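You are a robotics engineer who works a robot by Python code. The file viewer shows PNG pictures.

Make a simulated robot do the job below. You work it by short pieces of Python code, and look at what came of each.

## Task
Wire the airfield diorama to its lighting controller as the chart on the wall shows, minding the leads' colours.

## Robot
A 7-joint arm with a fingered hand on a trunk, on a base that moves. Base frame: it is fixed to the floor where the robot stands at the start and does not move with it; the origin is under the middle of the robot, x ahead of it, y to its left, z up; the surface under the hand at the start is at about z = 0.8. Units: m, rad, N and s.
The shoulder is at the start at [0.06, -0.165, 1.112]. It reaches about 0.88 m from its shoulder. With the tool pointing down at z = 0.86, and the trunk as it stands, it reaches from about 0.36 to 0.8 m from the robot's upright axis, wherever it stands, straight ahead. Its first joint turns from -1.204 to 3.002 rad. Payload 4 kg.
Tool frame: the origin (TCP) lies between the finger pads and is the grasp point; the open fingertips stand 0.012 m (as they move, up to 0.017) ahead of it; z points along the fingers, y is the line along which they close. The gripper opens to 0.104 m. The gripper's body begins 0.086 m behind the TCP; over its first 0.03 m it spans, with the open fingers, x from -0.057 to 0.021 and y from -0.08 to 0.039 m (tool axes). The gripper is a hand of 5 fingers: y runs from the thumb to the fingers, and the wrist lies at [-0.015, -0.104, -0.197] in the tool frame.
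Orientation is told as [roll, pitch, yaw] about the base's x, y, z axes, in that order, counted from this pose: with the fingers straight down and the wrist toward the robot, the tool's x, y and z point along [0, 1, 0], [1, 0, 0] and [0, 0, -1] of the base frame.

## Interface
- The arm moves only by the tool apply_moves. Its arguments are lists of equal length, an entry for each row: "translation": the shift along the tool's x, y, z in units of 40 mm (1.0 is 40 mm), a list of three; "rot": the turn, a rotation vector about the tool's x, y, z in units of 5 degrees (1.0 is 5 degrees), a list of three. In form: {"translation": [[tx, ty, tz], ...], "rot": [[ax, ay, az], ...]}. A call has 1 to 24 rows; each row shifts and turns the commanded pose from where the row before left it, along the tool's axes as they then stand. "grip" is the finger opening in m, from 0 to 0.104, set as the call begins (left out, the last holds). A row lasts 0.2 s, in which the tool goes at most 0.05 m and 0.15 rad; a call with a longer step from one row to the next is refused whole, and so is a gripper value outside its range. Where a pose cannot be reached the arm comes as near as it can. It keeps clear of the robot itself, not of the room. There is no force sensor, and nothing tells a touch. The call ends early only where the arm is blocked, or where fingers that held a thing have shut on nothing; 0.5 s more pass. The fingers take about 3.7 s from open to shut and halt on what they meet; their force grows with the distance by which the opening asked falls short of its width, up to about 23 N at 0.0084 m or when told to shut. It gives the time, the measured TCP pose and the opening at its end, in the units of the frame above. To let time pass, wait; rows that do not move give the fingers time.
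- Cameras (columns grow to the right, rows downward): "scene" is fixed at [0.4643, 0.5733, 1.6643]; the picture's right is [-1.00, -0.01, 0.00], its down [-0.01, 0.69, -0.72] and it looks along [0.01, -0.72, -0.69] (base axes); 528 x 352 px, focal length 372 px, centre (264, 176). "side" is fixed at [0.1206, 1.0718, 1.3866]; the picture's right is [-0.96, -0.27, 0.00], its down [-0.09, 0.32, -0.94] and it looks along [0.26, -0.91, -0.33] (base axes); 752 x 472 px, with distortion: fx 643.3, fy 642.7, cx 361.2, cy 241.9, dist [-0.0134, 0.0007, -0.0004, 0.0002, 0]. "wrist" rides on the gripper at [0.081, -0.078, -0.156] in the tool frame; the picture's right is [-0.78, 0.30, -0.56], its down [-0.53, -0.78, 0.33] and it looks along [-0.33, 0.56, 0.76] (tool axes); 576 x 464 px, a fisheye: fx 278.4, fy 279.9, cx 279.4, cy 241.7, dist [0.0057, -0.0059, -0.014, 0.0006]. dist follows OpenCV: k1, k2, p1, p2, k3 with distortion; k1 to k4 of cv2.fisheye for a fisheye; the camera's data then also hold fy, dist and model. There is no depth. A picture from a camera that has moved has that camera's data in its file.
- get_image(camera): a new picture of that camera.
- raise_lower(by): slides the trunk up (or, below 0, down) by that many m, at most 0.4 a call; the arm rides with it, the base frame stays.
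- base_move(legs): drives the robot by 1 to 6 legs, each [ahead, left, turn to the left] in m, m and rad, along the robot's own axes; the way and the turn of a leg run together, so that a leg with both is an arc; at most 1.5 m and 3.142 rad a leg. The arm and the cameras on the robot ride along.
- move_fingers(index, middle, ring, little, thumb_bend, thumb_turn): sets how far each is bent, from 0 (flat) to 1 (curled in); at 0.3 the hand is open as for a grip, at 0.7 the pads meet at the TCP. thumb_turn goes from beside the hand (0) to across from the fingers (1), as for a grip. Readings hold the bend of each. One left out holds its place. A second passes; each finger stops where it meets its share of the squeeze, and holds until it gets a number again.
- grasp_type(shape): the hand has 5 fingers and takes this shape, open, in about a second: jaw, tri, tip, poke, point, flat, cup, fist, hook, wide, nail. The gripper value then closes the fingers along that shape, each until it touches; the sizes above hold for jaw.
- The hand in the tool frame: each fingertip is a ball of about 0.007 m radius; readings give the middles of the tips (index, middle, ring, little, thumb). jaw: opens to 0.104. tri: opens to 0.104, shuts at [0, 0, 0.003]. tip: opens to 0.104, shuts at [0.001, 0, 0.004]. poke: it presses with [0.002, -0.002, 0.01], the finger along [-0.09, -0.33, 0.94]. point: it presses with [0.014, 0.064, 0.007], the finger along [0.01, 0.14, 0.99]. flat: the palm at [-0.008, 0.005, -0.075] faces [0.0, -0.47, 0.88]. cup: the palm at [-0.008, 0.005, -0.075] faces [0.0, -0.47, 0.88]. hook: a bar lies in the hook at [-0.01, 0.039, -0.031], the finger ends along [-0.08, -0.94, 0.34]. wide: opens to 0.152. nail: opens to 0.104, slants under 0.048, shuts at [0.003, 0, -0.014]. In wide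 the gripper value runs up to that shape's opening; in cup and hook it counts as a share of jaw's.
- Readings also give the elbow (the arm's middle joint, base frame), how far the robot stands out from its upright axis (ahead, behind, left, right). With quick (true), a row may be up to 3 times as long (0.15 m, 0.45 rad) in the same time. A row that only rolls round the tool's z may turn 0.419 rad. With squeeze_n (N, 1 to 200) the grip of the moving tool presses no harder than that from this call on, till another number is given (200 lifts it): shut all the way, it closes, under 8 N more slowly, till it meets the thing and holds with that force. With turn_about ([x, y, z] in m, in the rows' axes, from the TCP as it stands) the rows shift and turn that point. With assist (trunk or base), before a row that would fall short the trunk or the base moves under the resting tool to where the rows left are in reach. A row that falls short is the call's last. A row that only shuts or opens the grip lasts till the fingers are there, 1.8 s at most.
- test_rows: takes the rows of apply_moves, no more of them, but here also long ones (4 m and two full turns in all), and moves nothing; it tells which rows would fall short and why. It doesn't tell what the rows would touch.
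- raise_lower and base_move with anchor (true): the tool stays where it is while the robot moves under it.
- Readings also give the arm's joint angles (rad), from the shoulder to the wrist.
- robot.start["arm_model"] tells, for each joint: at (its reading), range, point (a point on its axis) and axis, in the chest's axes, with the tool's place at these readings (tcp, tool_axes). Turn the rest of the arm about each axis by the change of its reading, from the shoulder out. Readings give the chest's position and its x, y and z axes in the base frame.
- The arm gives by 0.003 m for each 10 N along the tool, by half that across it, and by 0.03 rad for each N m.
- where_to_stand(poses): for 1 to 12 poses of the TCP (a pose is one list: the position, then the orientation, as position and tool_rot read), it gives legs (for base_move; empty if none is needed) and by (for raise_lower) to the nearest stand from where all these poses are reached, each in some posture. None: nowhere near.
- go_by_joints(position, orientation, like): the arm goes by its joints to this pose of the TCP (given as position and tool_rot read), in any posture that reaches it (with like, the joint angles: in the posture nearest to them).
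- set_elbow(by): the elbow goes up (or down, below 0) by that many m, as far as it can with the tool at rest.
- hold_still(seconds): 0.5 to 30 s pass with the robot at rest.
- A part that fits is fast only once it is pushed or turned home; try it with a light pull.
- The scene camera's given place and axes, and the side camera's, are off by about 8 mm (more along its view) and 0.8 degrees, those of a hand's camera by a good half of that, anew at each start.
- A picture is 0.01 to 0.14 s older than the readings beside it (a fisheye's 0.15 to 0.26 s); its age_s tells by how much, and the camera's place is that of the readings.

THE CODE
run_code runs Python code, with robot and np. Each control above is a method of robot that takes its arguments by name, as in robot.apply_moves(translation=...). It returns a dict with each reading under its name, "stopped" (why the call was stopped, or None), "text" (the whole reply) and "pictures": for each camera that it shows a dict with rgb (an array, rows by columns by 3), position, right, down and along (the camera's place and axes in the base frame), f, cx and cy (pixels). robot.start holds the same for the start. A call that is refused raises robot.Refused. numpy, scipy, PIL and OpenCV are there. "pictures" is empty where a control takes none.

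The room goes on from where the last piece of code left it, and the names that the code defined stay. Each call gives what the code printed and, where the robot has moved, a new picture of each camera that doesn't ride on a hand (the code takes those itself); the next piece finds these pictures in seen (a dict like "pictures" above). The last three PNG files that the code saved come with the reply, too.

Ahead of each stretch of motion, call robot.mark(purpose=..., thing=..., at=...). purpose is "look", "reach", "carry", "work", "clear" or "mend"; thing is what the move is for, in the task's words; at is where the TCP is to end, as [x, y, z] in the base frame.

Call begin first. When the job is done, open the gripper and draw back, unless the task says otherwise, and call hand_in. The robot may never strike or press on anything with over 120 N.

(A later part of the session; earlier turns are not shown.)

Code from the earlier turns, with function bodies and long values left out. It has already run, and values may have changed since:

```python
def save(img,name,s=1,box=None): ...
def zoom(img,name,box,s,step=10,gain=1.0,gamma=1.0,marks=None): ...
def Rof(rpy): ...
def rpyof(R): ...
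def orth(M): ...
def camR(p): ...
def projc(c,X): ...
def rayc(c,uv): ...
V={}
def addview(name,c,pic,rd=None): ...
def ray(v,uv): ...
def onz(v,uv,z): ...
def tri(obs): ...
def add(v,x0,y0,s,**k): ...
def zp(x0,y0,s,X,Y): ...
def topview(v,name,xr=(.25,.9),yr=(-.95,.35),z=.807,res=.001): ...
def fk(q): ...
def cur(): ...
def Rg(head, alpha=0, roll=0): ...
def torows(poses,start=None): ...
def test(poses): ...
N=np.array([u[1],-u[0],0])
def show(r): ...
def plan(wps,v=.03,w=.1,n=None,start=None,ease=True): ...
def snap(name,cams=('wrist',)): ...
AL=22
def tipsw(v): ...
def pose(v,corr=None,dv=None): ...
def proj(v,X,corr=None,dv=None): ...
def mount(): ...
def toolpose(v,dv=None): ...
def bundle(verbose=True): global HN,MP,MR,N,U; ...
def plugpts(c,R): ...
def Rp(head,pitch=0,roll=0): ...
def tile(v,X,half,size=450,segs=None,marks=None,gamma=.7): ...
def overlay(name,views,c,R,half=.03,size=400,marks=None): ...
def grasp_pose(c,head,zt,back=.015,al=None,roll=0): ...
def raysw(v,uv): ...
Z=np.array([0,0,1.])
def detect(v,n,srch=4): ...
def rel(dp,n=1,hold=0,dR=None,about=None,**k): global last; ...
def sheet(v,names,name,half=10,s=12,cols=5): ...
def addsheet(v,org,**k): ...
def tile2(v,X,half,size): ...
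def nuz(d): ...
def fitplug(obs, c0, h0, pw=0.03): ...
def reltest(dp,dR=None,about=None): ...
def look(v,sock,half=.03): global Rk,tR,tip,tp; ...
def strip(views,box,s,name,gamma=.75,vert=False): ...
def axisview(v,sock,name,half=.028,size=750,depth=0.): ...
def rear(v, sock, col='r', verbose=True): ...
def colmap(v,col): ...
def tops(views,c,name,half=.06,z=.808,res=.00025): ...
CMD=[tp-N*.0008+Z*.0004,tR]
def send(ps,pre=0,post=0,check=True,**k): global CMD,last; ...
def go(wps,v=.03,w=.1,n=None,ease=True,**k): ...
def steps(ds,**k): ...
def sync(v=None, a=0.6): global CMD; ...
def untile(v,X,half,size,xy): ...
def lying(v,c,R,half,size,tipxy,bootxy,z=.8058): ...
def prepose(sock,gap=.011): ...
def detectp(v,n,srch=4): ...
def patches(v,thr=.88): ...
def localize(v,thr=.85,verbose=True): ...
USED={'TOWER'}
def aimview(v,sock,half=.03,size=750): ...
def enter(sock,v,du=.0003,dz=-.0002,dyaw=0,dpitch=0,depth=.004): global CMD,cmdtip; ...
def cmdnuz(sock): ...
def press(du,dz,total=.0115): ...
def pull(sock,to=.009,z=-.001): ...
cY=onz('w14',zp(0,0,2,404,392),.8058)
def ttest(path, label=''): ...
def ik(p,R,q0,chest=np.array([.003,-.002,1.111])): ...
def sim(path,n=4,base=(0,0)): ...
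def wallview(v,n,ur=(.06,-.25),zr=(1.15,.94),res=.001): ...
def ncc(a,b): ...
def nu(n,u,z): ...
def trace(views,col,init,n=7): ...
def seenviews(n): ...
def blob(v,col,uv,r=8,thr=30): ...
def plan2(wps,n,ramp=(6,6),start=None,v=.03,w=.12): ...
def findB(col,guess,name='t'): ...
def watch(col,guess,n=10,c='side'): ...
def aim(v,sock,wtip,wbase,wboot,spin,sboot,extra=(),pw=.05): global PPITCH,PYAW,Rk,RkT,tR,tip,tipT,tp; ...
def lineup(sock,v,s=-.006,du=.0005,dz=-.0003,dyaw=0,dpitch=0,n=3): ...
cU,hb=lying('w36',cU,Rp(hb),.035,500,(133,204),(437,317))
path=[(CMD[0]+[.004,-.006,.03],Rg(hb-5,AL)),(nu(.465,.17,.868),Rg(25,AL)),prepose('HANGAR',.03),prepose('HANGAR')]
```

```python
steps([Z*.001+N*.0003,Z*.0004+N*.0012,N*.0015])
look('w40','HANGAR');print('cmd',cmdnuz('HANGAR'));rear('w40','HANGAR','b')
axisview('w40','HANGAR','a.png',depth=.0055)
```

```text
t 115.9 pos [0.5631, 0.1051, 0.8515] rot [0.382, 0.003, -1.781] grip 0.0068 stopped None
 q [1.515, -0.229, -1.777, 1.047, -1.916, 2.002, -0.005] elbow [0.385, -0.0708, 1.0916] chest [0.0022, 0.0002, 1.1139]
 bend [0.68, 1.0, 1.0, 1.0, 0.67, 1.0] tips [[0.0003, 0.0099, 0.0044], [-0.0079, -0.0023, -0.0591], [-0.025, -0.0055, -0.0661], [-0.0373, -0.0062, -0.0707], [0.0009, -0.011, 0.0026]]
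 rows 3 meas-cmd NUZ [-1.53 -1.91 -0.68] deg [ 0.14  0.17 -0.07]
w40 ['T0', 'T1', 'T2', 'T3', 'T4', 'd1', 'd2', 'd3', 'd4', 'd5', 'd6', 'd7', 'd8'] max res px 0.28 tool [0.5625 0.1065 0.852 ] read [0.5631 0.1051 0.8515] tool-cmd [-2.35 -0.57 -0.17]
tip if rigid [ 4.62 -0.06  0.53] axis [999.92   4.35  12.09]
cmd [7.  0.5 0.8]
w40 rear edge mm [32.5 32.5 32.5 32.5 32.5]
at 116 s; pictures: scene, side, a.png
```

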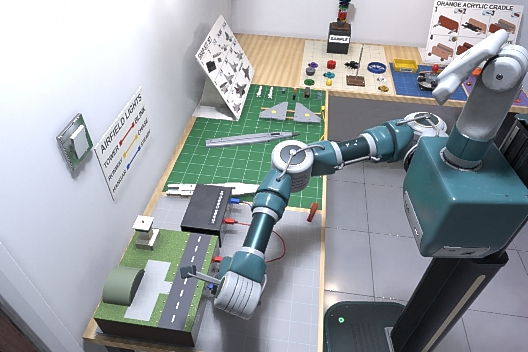

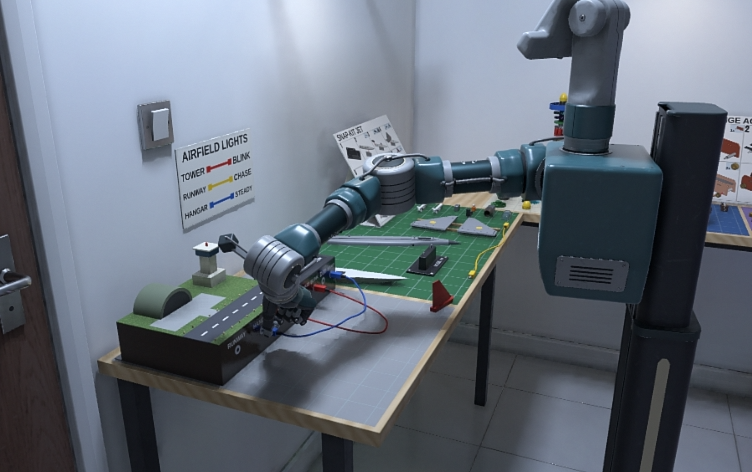

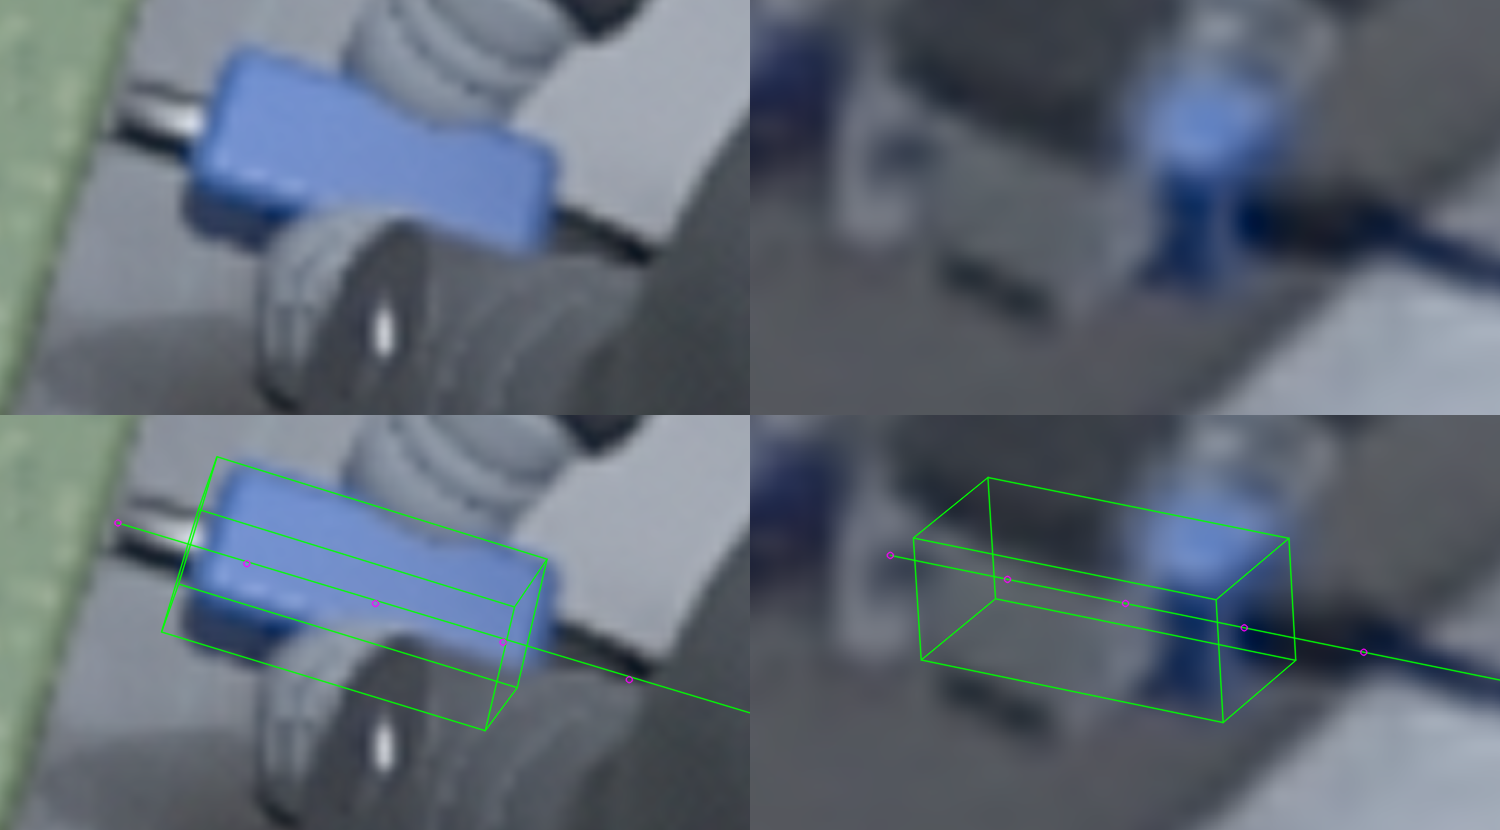

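```python
steps([N*.0017-Z*.0002+U*.00007]*6)
look('w41','HANGAR');print('cmd',cmdnuz('HANGAR'));rear('w41','HANGAR','b')
axisview('w41','HANGAR','a.png',depth=.0)
```

```text
t 117.4 pos [0.5693, 0.1055, 0.8519] rot [0.378, 0.001, -1.779] grip 0.0067 stopped None
 q [1.515, -0.243, -1.785, 0.997, -1.922, 1.988, -0.044] elbow [0.3855, -0.0636, 1.092] chest [0.0002, -0.0003, 1.114]
 bend [0.67, 1.0, 1.0, 1.0, 0.67, 1.0] tips [[0.0003, 0.0099, 0.0044], [-0.0079, -0.0023, -0.0591], [-0.025, -0.0055, -0.0661], [-0.0373, -0.0062, -0.0707], [-0.0008, -0.0103, 0.0019]]
 rows 6 meas-cmd NUZ [-5.64 -1.12  0.92] deg [0.08 0.42 0.04]
w41 ['T0', 'T1', 'T2', 'T3', 'T4', 'd1', 'd2', 'd3', 'd4', 'd5', 'd6', 'd7', 'd8'] max res px 0.27 tool [0.5695 0.1053 0.8509] read [0.5693 0.1055 0.8519] tool-cmd [-5.41 -1.26 -0.11]
tip if rigid [11.73 -0.36 -0.72] axis [999.96   3.53   8.02]
cmd [17.2   0.92 -0.4 ]
w41 rear edge mm [26.2 26.3 26.3 26.2 26.2]
at 117 s; pictures: scene, side, a.png
```

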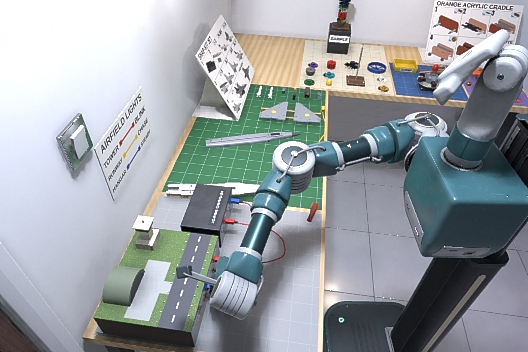

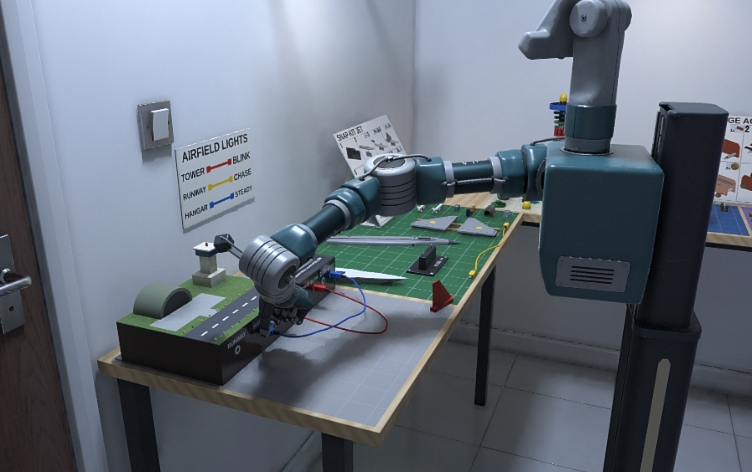

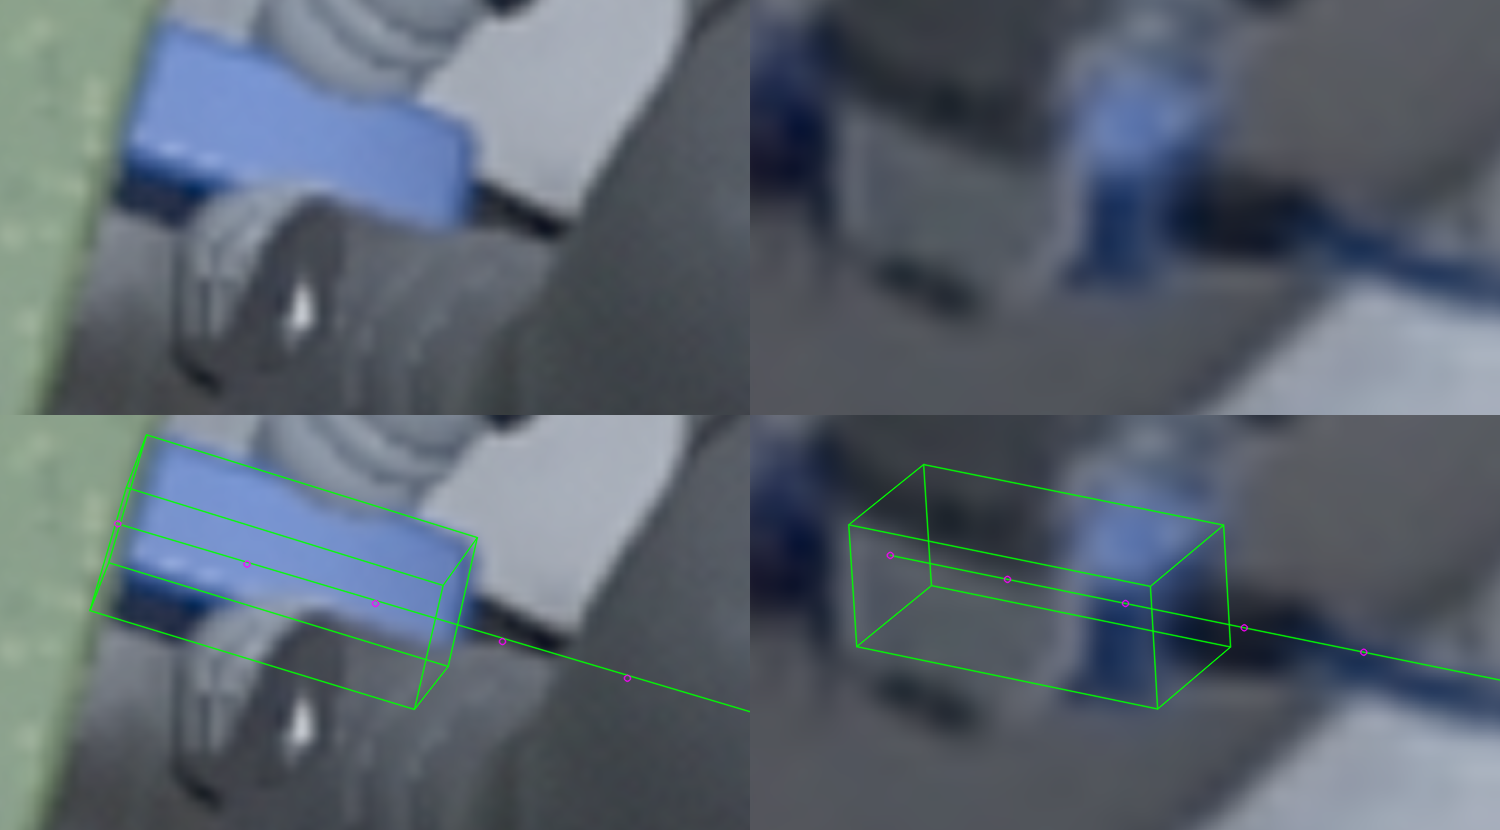

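```python
pull('HANGAR',.0096,.0002)
look('w42','HANGAR');print('cmd',cmdnuz('HANGAR'));rear('w42','HANGAR','b');USED.add('HANGAR')
tipT=np.array([.022,-.0015,.0163]);RkT=Rg(0,AL).T@Rp(4)
up=CMD[0]-N*.02+Z*.045
gp=grasp_pose(cY,84,.8081,back=.0148)
reach=[([.42,-.12,.97],Rg(30,AL)),([.28,-.34,.92],Rg(76,AL)),(gp[0]+Z*.022,gp[1])]
lift=[(gp[0]+[.005,0,.06],Rg(82,AL)),([.275,-.38,1.15],Rg(70,AL,-10)),([.27,-.50,1.22],Rg(55,AL,-15)),([.285,-.50,1.29],Rg(50,AL,-20))]
carry=[([.40,-.28,1.305],Rg(50,AL,-25)),([.385,-.06,1.25],Rg(40,AL,-20))]
lay=[([.39,.06,1.11],Rg(35,AL,-5)),([.44,.15,1.0],Rg(15,AL)),([.50,.19,.90],Rg(-8,AL)),prepose('RUNWAY',.025),prepose('RUNWAY')]
fin=[prepose('RUNWAY',-.018),([.5,.15,.92],Rg(-20,AL)),([.345,-.06,.87],Rg(-97,AL)),([.342,-.065,.812],Rg(-97,AL)),([.44,-.07,.88],Rg(-50,AL)),prepose('CHASE',-.018)]
def btest(path,b,dz=0,label=''):
    ttest([(up,CMD[1],0)]+[(np.array(p)-np.r_[b,0],R,dz) for p,R in path],label+str((b,dz)))
for b in[(0,.2),(-.06,.2),(0,.28),(-.06,.28),(-.1,.3)]:
    btest(reach+[gp]+lift+carry+lay+fin,b)
```

```text
t 118.2 pos [0.5673, 0.1049, 0.851] rot [0.384, 0.002, -1.779] grip 0.0064 stopped None
 q [1.515, -0.236, -1.784, 1.025, -1.92, 1.993, -0.019] elbow [0.3892, -0.0671, 1.091] chest [0.0023, -0.0012, 1.1139]
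 bend [0.67, 1.0, 1.0, 1.0, 0.67, 1.0] tips [[0.0003, 0.0099, 0.0044], [-0.0079, -0.0023, -0.0591], [-0.025, -0.0055, -0.0661], [-0.0373, -0.0062, -0.0707], [0.0014, -0.01, 0.0029]]
 rows 3 meas-cmd NUZ [ 0.06 -1.98 -0.58] deg [0.06 0.07 0.04]
w42 ['T0', 'T1', 'T2', 'T3', 'T4', 'd1', 'd2', 'd3', 'd4', 'd5', 'd6', 'd7', 'd8'] max res px 0.28 tool [0.5686 0.1054 0.8505] read [0.5673 0.1049 0.851 ] tool-cmd [ 1.26 -1.29 -1.11]
tip if rigid [10.85 -0.41 -0.97] axis [999.9    2.76  13.69]
cmd [9.6  0.92 0.2 ]
w42 rear edge mm [26.1 26.1 26.1 26.1 26. ]
((0, 0.2), 0) would fall short: row 3, 4, 5, 6, 7, 8, 9 (row 3: joint 7 at its end (1 is at the shoulder); short by 0.031 m and 0.105 rad; another posture of the arm reaches the last pose; with assist the robot looks for a place from which the 
((-0.06, 0.2), 0) would fall short: row 3, 4, 5, 6, 7, 8, 9 (row 3: joint 7 at its end (1 is at the shoulder); short by 0.022 m and 0.07 rad; another posture of the arm reaches the last pose; with assist the robot looks for a place from which the r
((0, 0.28), 0) would fall short: row 3, 4, 5, 6, 7, 8, 9, 10, 14, 15, 16, 17, 18, 19 (row 3: joint 7 at its end (1 is at the shoulder); short by 0.063 m and 0.192 rad; another posture of the arm reaches the last pose; with assist the robot looks
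((-0.06, 0.28), 0) would fall short: row 3, 4, 5, 6, 7, 8, 9, 10 (row 3: joint 7 at its end (1 is at the shoulder); short by 0.054 m and 0.175 rad; another posture of the arm reaches the last pose; with assist the robot looks for a place from which 
((-0.1, 0.3), 0) would fall short: row 3, 4, 5, 6, 7, 8, 9, 10 (row 3: joint 7 at its end (1 is at the shoulder); short by 0.058 m and 0.175 rad; another posture of the arm reaches the last pose; with assist the robot looks for a place from which
at 118 s; pictures: scene, side, a.png
```

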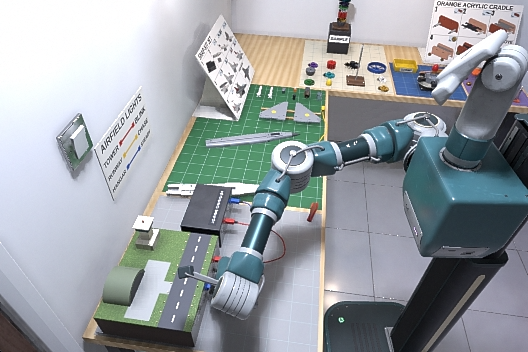

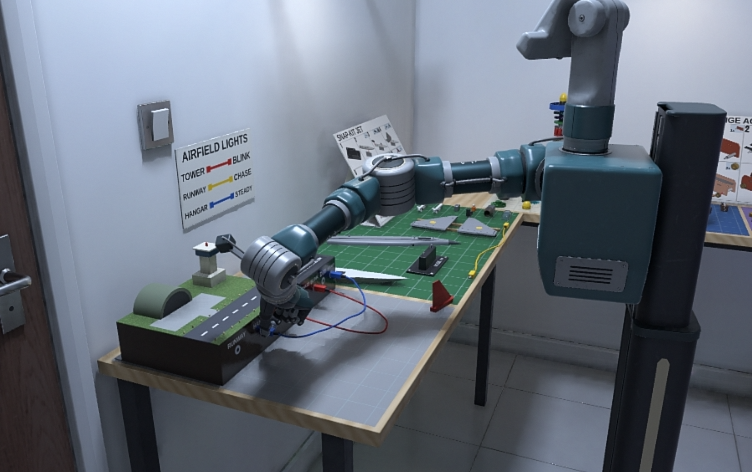

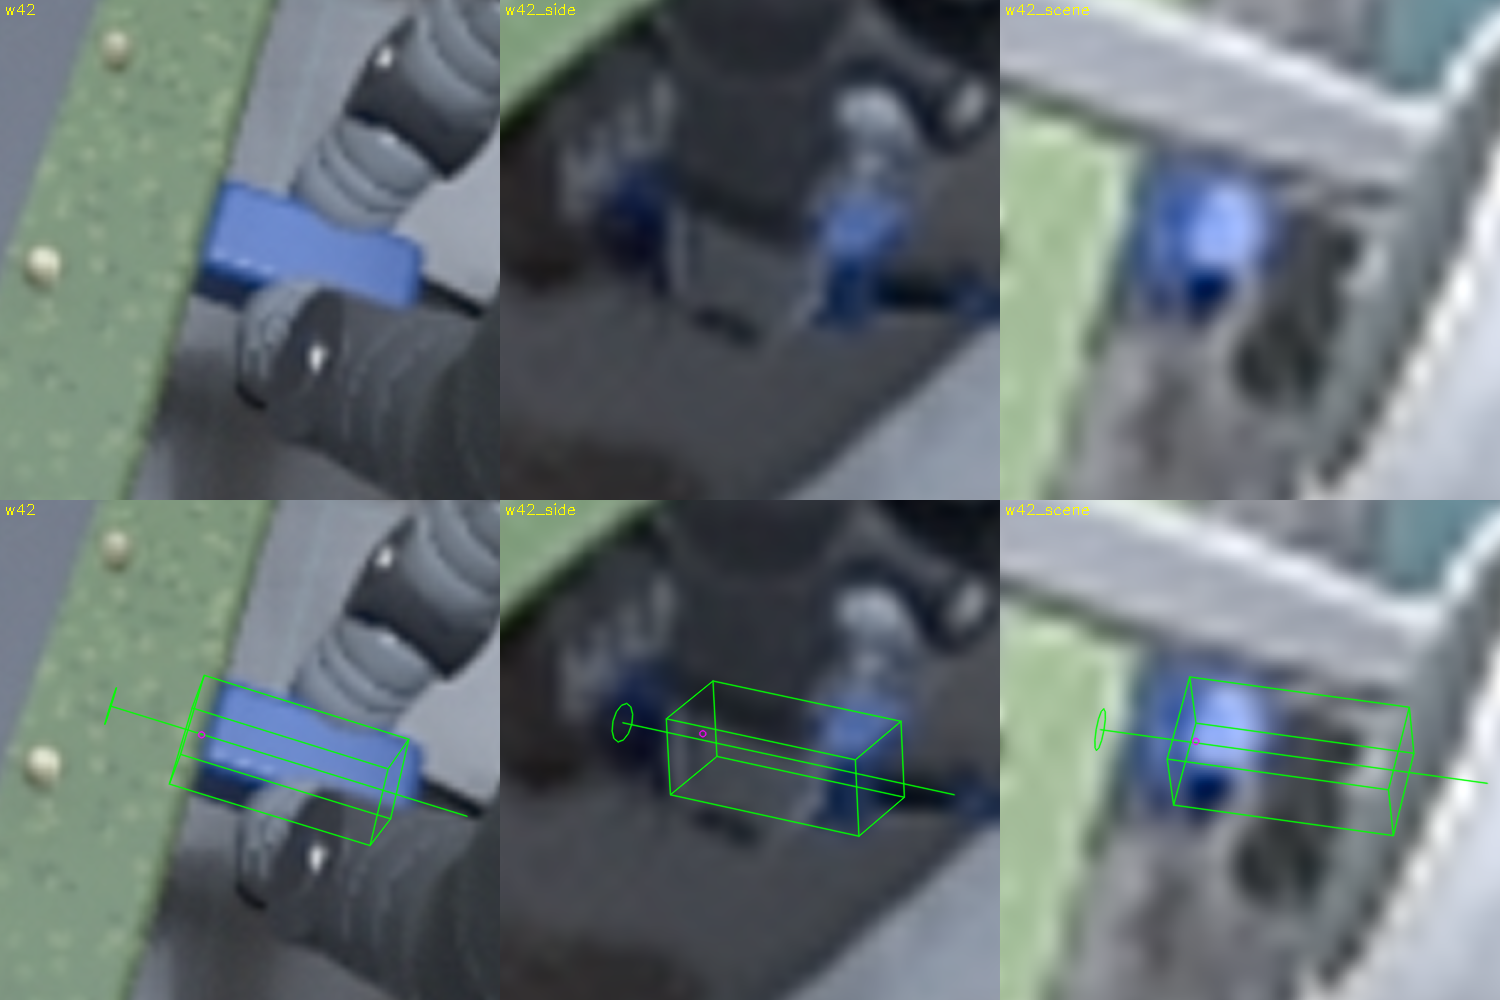

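```python
def ypath(al,hh=80):
    gp=grasp_pose(cY,hh,.8081,back=.0148,al=al)
    reach=[([.45,-.15,.96],Rg(30,AL)),([.30,-.34,.90],Rg(72,al)),(gp[0]+Z*.022,gp[1])]
    lift=[(gp[0]+[.005,0,.06],Rg(76,al)),([.285,-.40,1.15],Rg(60,al,-10)),([.28,-.51,1.22],Rg(50,al,-15)),([.295,-.51,1.29],Rg(45,al,-20))]
    carry=[([.43,-.28,1.305],Rg(45,al,-25)),([.39,-.07,1.25],Rg(20,al,-20))]
    return reach,gp,lift,carry
import itertools
for b,dz,al in itertools.product([(0,.1),(-.04,.12),(0,.14),(-.06,.16)],[0,.08],[22,30]):
    reach,gp,lift,carry=ypath(al);btest(reach+[gp]+lift+carry+lay+fin,b,dz,'al%d'%al)
```

```text
al22((0, 0.1), 0) would fall short: row 4, 5, 6, 7 (row 4: joint 7 at its end (1 is at the shoulder); short by 0.055 m and 0.105 rad; another posture of the arm reaches the last pose; with assist the robot looks for a place from which the rows are 
al30((0, 0.1), 0) would fall short: row 4, 5, 6, 7 (row 4: joint 7 at its end (1 is at the shoulder); short by 0.067 m and 0.105 rad; another posture of the arm reaches the last pose; with assist the robot looks for a place from which the rows are 
al22((0, 0.1), 0.08) would fall short: row 4, 5, 6, 7 (row 4: joint 7 at its end (1 is at the shoulder); short by 0.075 m and 0.122 rad; another posture of the arm reaches the last pose; with assist the robot looks for a place from which the rows are 
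al30((0, 0.1), 0.08) would fall short: row 3, 4, 5, 6, 7 (row 3: joint 7 at its end (1 is at the shoulder); short by 0.007 m and 0.017 rad; another posture of the arm reaches the last pose; with assist the robot looks for a place from which the rows a
al22((-0.04, 0.12), 0) would fall short: row 4, 5, 6, 7 (row 4: joint 7 at its end (1 is at the shoulder); short by 0.053 m and 0.087 rad; another posture of the arm reaches the last pose; with assist the robot looks for a place from which the rows are 
al30((-0.04, 0.12), 0) would fall short: row 4, 5, 6, 7 (row 4: joint 7 at its end (1 is at the shoulder); short by 0.064 m and 0.105 rad; another posture of the arm reaches the last pose; with assist the robot looks for a place from which the rows are 
al22((-0.04, 0.12), 0.08) would fall short: row 4, 5, 6, 7 (row 4: joint 7 at its end (1 is at the shoulder); short by 0.072 m and 0.122 rad; another posture of the arm reaches the last pose; with assist the robot looks for a place from which the rows are 
al30((-0.04, 0.12), 0.08) would fall short: row 3, 4, 5, 6, 7 (row 3: joint 7 at its end (1 is at the shoulder); short by 0.006 m and 0.017 rad; another posture of the arm reaches the last pose; with assist the robot looks for a place from which the rows a
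al22((0, 0.14), 0) would fall short: row 4, 5, 6, 7 (row 4: joint 7 at its end (1 is at the shoulder); short by 0.079 m and 0.122 rad; another posture of the arm reaches the last pose; with assist the robot looks for a place from which the rows are 
al30((0, 0.14), 0) would fall short: row 4, 5, 6, 7 (row 4: joint 7 at its end (1 is at the shoulder); short by 0.086 m and 0.14 rad; another posture of the arm reaches the last pose; with assist the robot looks for a place from which the rows are i
al22((0, 0.14), 0.08) would fall short: row 3, 4, 5, 6, 7 (row 3: joint 7 at its end (1 is at the shoulder); short by 0.009 m and 0.035 rad; another posture of the arm reaches the last pose; with assist the robot looks for a place from which the rows a
al30((0, 0.14), 0.08) would fall short: row 3, 4, 5, 6, 7, 12 (row 3: joint 7 at its end (1 is at the shoulder); short by 0.022 m and 0.07 rad; another posture of the arm reaches the last pose; with assist the robot looks for a place from which the row
al22((-0.06, 0.16), 0) would fall short: row 4, 5, 6, 7 (row 4: joint 7 at its end (1 is at the shoulder); short by 0.072 m and 0.122 rad; another posture of the arm reaches the last pose; with assist the robot looks for a place from which the rows are 
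al30((-0.06, 0.16), 0) would fall short: row 4, 5, 6, 7 (row 4: joint 7 at its end (1 is at the shoulder); short by 0.082 m and 0.14 rad; another posture of the arm reaches the last pose; with assist the robot looks for a place from which the rows are i
al22((-0.06, 0.16), 0.08) would fall short: row 4, 5, 6, 7 (row 4: joint 7 at its end (1 is at the shoulder); short by 0.086 m and 0.157 rad; another posture of the arm reaches the last pose; with assist the robot looks for a place from which the rows are 
al30((-0.06, 0.16), 0.08) would fall short: row 3, 4, 5, 6, 7 (row 3: joint 7 at its end (1 is at the shoulder); short by 0.014 m and 0.052 rad; another posture of the arm reaches the last pose; with assist the robot looks for a place from which the rows a
at 118 s; pictures: scene, side
```

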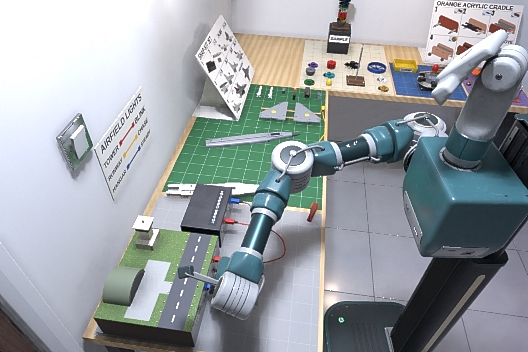

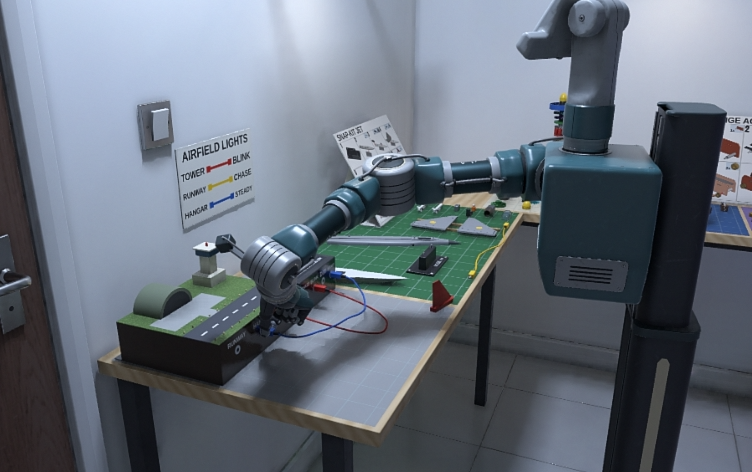

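```python
tops(['w27','w31','w42_side','w42_scene'],(.21,-.76),'a.png',half=.1,z=.806,res=.0005)
zoom(V['w27']['rgb'],'b.png',(360,50,460,150),9,gamma=.7)
for b in[(-.15,0),(-.2,0),(-.25,.05),(-.2,-.08)]:
    reach,gp,lift,carry=ypath(26);btest(reach+[gp]+lift+carry+lay[:1],b,0,'near')
gB=grasp_pose(np.array([.197,-.776,.8058]),-98,.8081,back=.0148,al=26)
pc=[([.53,-.2,.95],Rg(-25,AL)),([.42,-.58,.94],Rg(-60,AL)),([.23,-.75,.87],Rg(-93,26)),gB,(gB[0]+[.005,.01,.08],Rg(-95,26)),([.26,-.62,1.10],Rg(-60,26,-5)),([.31,-.42,1.22],Rg(-10,26,-15)),([.33,-.38,1.29],Rg(0,26,-20)),([.45,-.25,1.305],Rg(10,26,-25)),([.39,-.07,1.25],Rg(20,26,-20))]+lay[:1]
btest(pc,(0,0),0,'far');sim([(p,R,0) for p,R in pc])
```

```text
near((-0.15, 0), 0) every row is in reach
near((-0.2, 0), 0) every row is in reach
near((-0.25, 0.05), 0) every row is in reach
near((-0.2, -0.08), 0) every row is in reach
far((0, 0), 0) would fall short: row 11, 12 (row 11: joint 2, 6 at its end (1 is at the shoulder); short by 0.117 m and 0.122 rad; another posture of the arm reaches the last pose; with assist the robot looks for a place from which the rows are 
[ 0.53 -0.2   0.95] 0 [ 2.12  0.47 -2.28  1.78 -1.5   1.73  0.08] err 0.0 0.0 elbow [ 0.33 -0.3   1.27] wrist [ 0.49 -0.07  1.13]
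[ 0.42 -0.58  0.94] 0 [ 2.13  1.32 -2.26  1.56 -1.98  1.94 -0.28] err 0.0 0.0 elbow [ 0.15 -0.49  1.16] wrist [ 0.47 -0.45  1.12]
[ 0.23 -0.75  0.87] 0 [ 1.87  1.62 -2.09  1.18 -2.11  1.84 -0.25] err 0.0 0.0 elbow [ 0.06 -0.5   1.11] wrist [ 0.34 -0.66  1.04]
[ 0.198 -0.759  0.812] 0 [ 1.63  1.58 -2.1   1.08 -1.94  1.66 -0.15] err 0.0 0.0 elbow [ 0.07 -0.5   1.11] wrist [ 0.32 -0.67  0.98]
[ 0.203 -0.749  0.892] 0 [ 1.2   1.69 -1.44  1.25 -2.05  1.86 -0.24] err 0.0 0.0 elbow [ 0.04 -0.5   1.12] wrist [ 0.32 -0.66  1.06]
[ 0.26 -0.62  1.1 ] 0 [ 0.33  2.31 -0.53  1.86 -1.67  1.72 -0.46] err 0.0 0.0 elbow [ 0.   -0.42  1.33] wrist [ 0.31 -0.47  1.26]
[ 0.31 -0.42  1.22] 0 [ 0.54  2.36  0.05  2.27 -1.6   1.79 -0.94] err 0.0 0.0 elbow [-0.05 -0.4   1.33] wrist [ 0.24 -0.26  1.36]
[ 0.33 -0.38  1.29] 0 [ 0.46  2.39  0.3   2.15 -1.58  1.81 -1.13] err 0.0 0.0 elbow [-0.03 -0.39  1.35] wrist [ 0.23 -0.22  1.41]
[ 0.45  -0.25   1.305] 0 [-0.12  2.55  0.81  1.95 -1.63  1.84 -0.99] err 0.0 0.0 elbow [ 0.11 -0.34  1.4 ] wrist [ 0.32 -0.1   1.42]
[ 0.39 -0.07  1.25] 0 [-0.45  2.57  1.45  2.15 -1.44  2.01 -0.64] err 25.7 9.0 elbow [ 0.19 -0.33  1.38] wrist [ 0.23 -0.01  1.38]
[0.39 0.06 1.11] 0 [-0.85  2.57  1.57  2.31 -1.54  1.65 -0.47] err 54.4 17.4 elbow [ 0.28 -0.33  1.31] wrist [ 0.26 -0.01  1.29]
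at 118 s; pictures: scene, side, a.png, b.png
```

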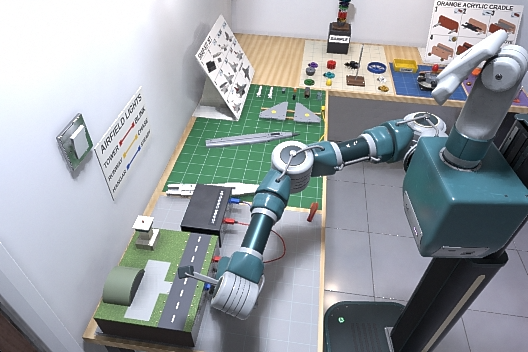

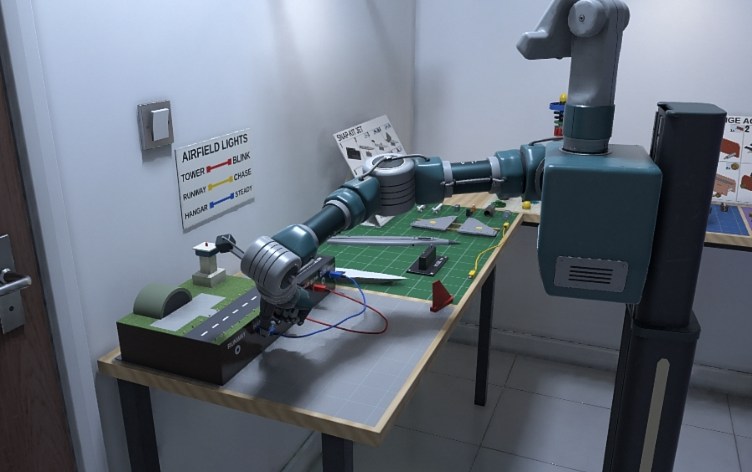

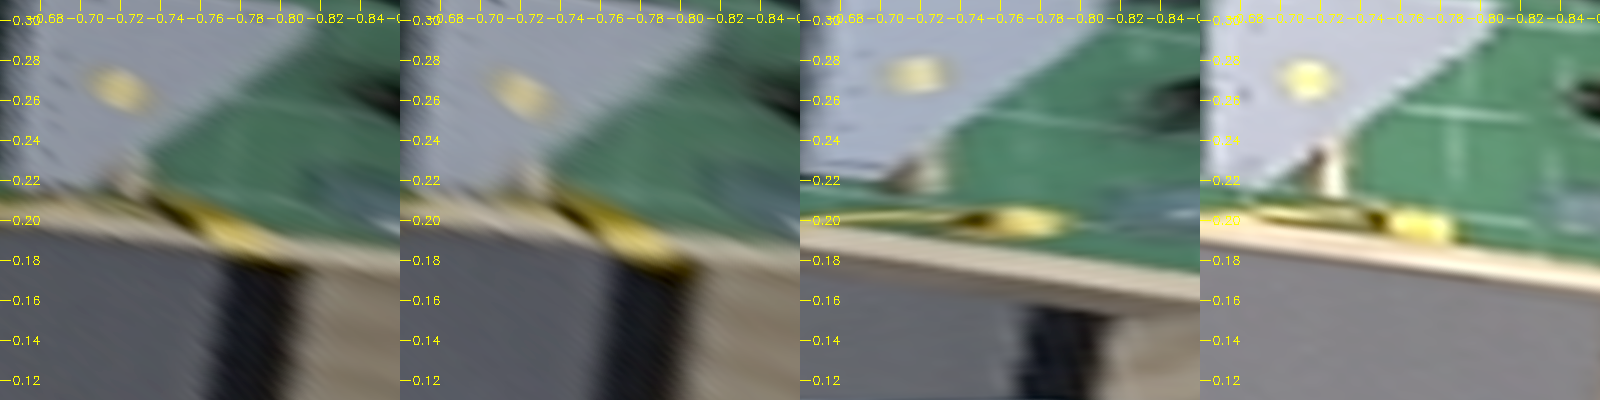

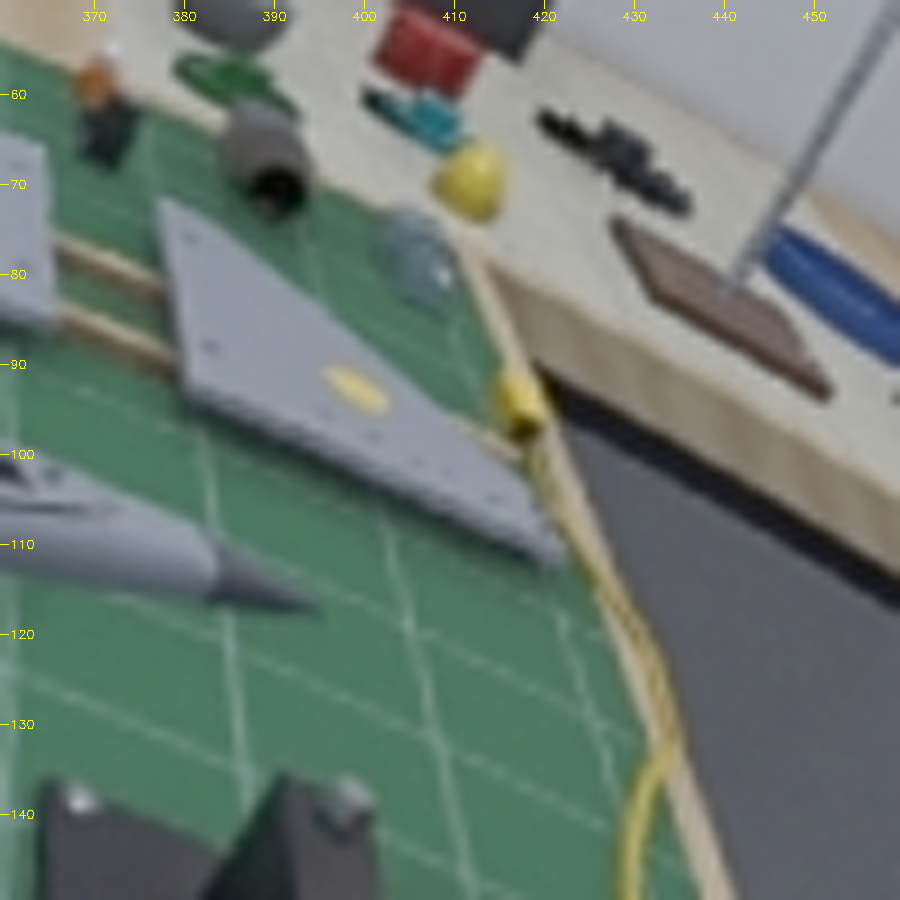

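```python
AY=27
gp=grasp_pose(cY,83,.8081,back=.0148,al=AY)
def ylift(gp): return [(gp[0]+[0,-.012,.07],Rg(80,AY)),([.25,-.43,1.0],Rg(72,AY,-3)),([.25,-.505,1.10],Rg(60,AY,-8)),([.25,-.615,1.165],Rg(45,AY,-12)),([.246,-.715,1.20],Rg(30,AY,-15)),([.246,-.745,1.25],Rg(25,AY,-18))]
ycarry=[([.33,-.58,1.30],Rg(30,AY,-22)),([.41,-.30,1.305],Rg(40,AY,-25)),([.385,-.055,1.245],Rg(40,AY,-20))]
ylay1=[([.385,.075,1.11],Rg(38,AY,-6)),([.425,.15,1.01],Rg(22,AY))]
yreach=[([.33,-.15,.97],Rg(35,AL)),([.265,-.345,.90],Rg(77,AY)),(gp[0]+Z*.022,gp[1])]
for b in[(-.13,0),(-.15,0),(-.17,.03),(-.17,-.04)]:
    btest(yreach+[gp]+ylift(gp)+ycarry+ylay1,b,0,'near')
sim([(p,R,0) for p,R in [(up-[.15,0,0],CMD[1])]+yreach+[gp]+ylift(gp)+ycarry+ylay1],base=(-.15,0))
```

```text
near((-0.13, 0), 0) every row is in reach
near((-0.15, 0), 0) every row is in reach
near((-0.17, 0.03), 0) every row is in reach
near((-0.17, -0.04), 0) every row is in reach
[0.398 0.109 0.897] 0 [ 1.85 -0.3  -2.11  1.12 -1.41  1.79  0.04] err 0.0 0.0 elbow [ 0.22 -0.05  1.19] wrist [0.33 0.23 1.07]
[ 0.33 -0.15  0.97] 0 [ 2.23  0.83 -2.18  2.34 -2.02  1.47 -0.55] err 0.0 0.0 elbow [ 0.11 -0.4   1.25] wrist [ 0.2  -0.11  1.15]
[ 0.265 -0.345  0.9  ] 0 [ 2.11  1.93 -2.13  2.15 -1.71  0.86 -2.5 ] err 0.0 0.0 elbow [-0.17 -0.49  1.05] wrist [ 0.14 -0.42  1.07]
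[ 0.254 -0.365  0.834] 0 [ 1.92  1.89 -2.19  2.02 -1.51  0.62 -2.84] err 0.0 0.0 elbow [-0.17 -0.49  1.07] wrist [ 0.14 -0.45  1.  ]
[ 0.254 -0.365  0.812] 0 [ 1.82  1.85 -2.19  1.99 -1.48  0.51 -2.87] err 0.0 0.0 elbow [-0.16 -0.5   1.08] wrist [ 0.14 -0.45  0.98]
[ 0.254 -0.377  0.882] 0 [ 2.01  1.95 -2.08  2.05 -1.54  0.8  -2.75] err 0.0 0.0 elbow [-0.19 -0.49  1.06] wrist [ 0.13 -0.46  1.05]
[ 0.25 -0.43  1.  ] 0 [ 2.15  1.99 -1.79  2.01 -1.51  1.14 -2.65] err 0.0 0.0 elbow [-0.19 -0.48  1.05] wrist [ 0.11 -0.49  1.16]
[ 0.25  -0.505  1.1  ] 0 [ 2.22  1.9  -1.57  1.85 -1.59  1.32 -2.56] err 0.0 0.0 elbow [-0.16 -0.49  1.06] wrist [ 0.09 -0.53  1.25]
[ 0.25  -0.615  1.165] 0 [ 2.24  1.78 -1.44  1.55 -1.78  1.39 -2.56] err 0.0 0.0 elbow [-0.13 -0.5   1.09] wrist [ 0.08 -0.59  1.31]
[ 0.246 -0.715  1.2  ] 0 [ 2.25  1.65 -1.38  1.27 -2.01  1.36 -2.56] err 0.0 0.0 elbow [-0.1  -0.5   1.11] wrist [ 0.08 -0.64  1.34]
[ 0.246 -0.745  1.25 ] 0 [ 2.31  1.53 -1.32  1.11 -2.16  1.38 -2.6 ] err 0.0 0.0 elbow [-0.07 -0.5   1.14] wrist [ 0.09 -0.65  1.38]
[ 0.33 -0.58  1.3 ] 0 [ 2.27  1.41 -1.36  1.49 -2.17  1.51 -2.22] err 0.0 0.0 elbow [-0.04 -0.5   1.17] wrist [ 0.16 -0.49  1.42]
[ 0.41  -0.3    1.305] 0 [ 2.3   1.04 -1.53  1.8  -2.14  1.64 -1.66] err 0.0 0.0 elbow [ 0.05 -0.45  1.24] wrist [ 0.22 -0.24  1.41]
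[ 0.385 -0.055  1.245] 0 [ 2.57  0.46 -1.92  1.88 -1.77  1.63 -0.96] err 0.0 0.0 elbow [ 0.08 -0.3   1.37] wrist [ 0.21 -0.    1.37]
[0.385 0.075 1.11 ] 0 [ 2.33  0.15 -1.91  1.78 -1.68  1.56 -0.57] err 0.0 0.0 elbow [ 0.16 -0.2   1.34] wrist [0.23 0.11 1.27]
[0.425 0.15  1.01 ] 0 [ 2.04 -0.16 -1.93  1.37 -1.7   1.65 -0.36] err 0.0 0.0 elbow [ 0.21 -0.09  1.26] wrist [0.29 0.21 1.18]
at 118 s; pictures: scene, side
```

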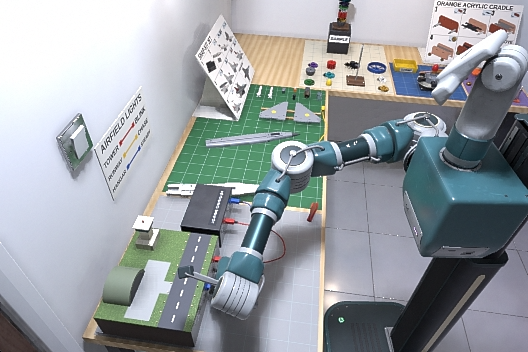

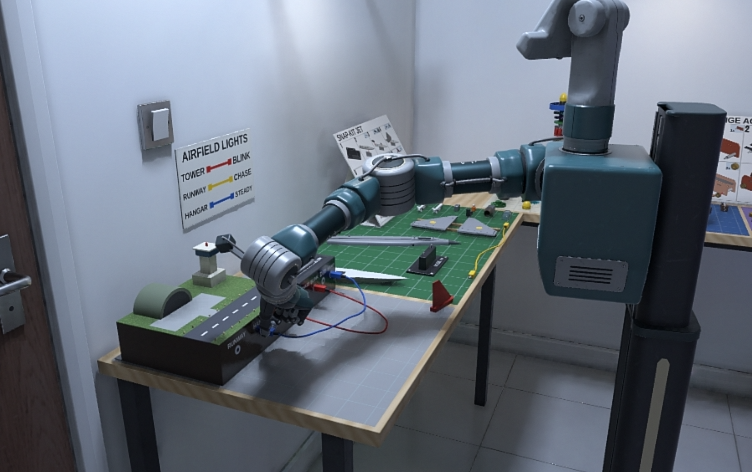

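```python
robot.mark(purpose='clear',thing='blue plug in HANGAR',at=up.tolist())
go([(up,CMD[1])],v=.016,pre=1,grip=.026)
snap('w43');localize('w43');rear('w43','HANGAR','b');rear('w43','TOWER','r')
robot.mark(purpose='reach',thing='yellow lead, first plug',at=gp[0].tolist())
last=robot.base_move(legs=[[-.18,-.05,0]]);show(last);print(last['robot x, y, heading']);CMD=list(cur())
ttest([(p,R,0) for p,R in yreach+[gp]+ylift(gp)+ycarry+ylay1])
go(yreach,v=.032,w=.12)
snap('w44',('wrist','scene','side'));localize('w44')
overlay('a.png',['w44','w44_side','w44_scene'],cY,Rp(84),half=.035,size=500)
zoom(V['w44']['rgb'],'b.png',(0,0,576,464),2,step=50,gamma=.7)
```

```text
t 120.4 pos [0.5476, 0.1072, 0.8946] rot [0.386, 0.002, -1.783] grip 0.0271 stopped None
 q [1.663, -0.215, -1.82, 1.152, -1.735, 2.011, 0.061] elbow [0.386, -0.0723, 1.1332] chest [0.0029, 0.0004, 1.1096]
 bend [0.59, 0.93, 0.95, 0.96, 0.6, 1.0] tips [[0.0002, 0.0205, 0.0043], [-0.0087, -0.004, -0.0477], [-0.025, -0.0068, -0.0561], [-0.0372, -0.008, -0.0618], [-0.0006, -0.0219, 0.0029]]
 rows 5 meas-cmd NUZ [ 0.23 -2.27 -1.98] deg [ 0.04 -0.04 -0.19]
w43 ['T0', 'T1', 'T2', 'T3', 'T4', 'd1', 'd2', 'd3', 'd4', 'd5', 'd6', 'd7', 'd8'] max res px 0.22 tool [0.5472 0.108  0.8942] read [0.5476 0.1072 0.8946] tool-cmd [-0.26 -1.53 -2.42]
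w43 rear edge mm [26.3 26.4 26.4 26.3 26.3]
w43 rear edge mm [25.8 25.9 26.  26.  38.2]
t 122.6 pos [0.3674, 0.0575, 0.895] rot [0.382, 0.002, -1.782] grip 0.0271 stopped None
 q [1.662, -0.216, -1.82, 1.148, -1.735, 2.012, 0.059] elbow [0.2058, -0.1225, 1.1348] chest [-0.1764, -0.049, 1.111]
 bend [0.59, 0.93, 0.95, 0.96, 0.6, 1.0] tips [[0.0002, 0.0205, 0.0043], [-0.0087, -0.004, -0.0477], [-0.025, -0.0068, -0.0561], [-0.0372, -0.008, -0.0618], [-0.0006, -0.0219, 0.0029]]
[-0.177, -0.0491, 0.001]
 every row is in reach
t 127.8 pos [0.255, -0.365, 0.8346] rot [0.468, -0.001, -0.126] grip 0.0271 stopped None
 q [1.833, 1.73, -2.154, 2.096, -1.765, 0.534, -2.463] elbow [-0.1519, -0.5513, 1.0927] chest [-0.1789, -0.0535, 1.1108]
 bend [0.59, 0.93, 0.95, 0.96, 0.6, 1.0] tips [[0.0002, 0.0205, 0.0043], [-0.0087, -0.004, -0.0477], [-0.025, -0.0068, -0.0561], [-0.0372, -0.008, -0.0618], [-0.0006, -0.0219, 0.0029]]
 rows 20 meas-cmd NUZ [ 1.28 -0.08  0.94] deg [-0.19 -0.03 -0.22]
w44 ['RUNWAY', 'CHASE', 'DIM'] max res px 0.42 tool [ 0.2544 -0.3646  0.8343] read [ 0.255  -0.365   0.8346] tool-cmd [0.67 0.23 0.6 ]
at 128 s; pictures: scene, side, a.png, b.png
```

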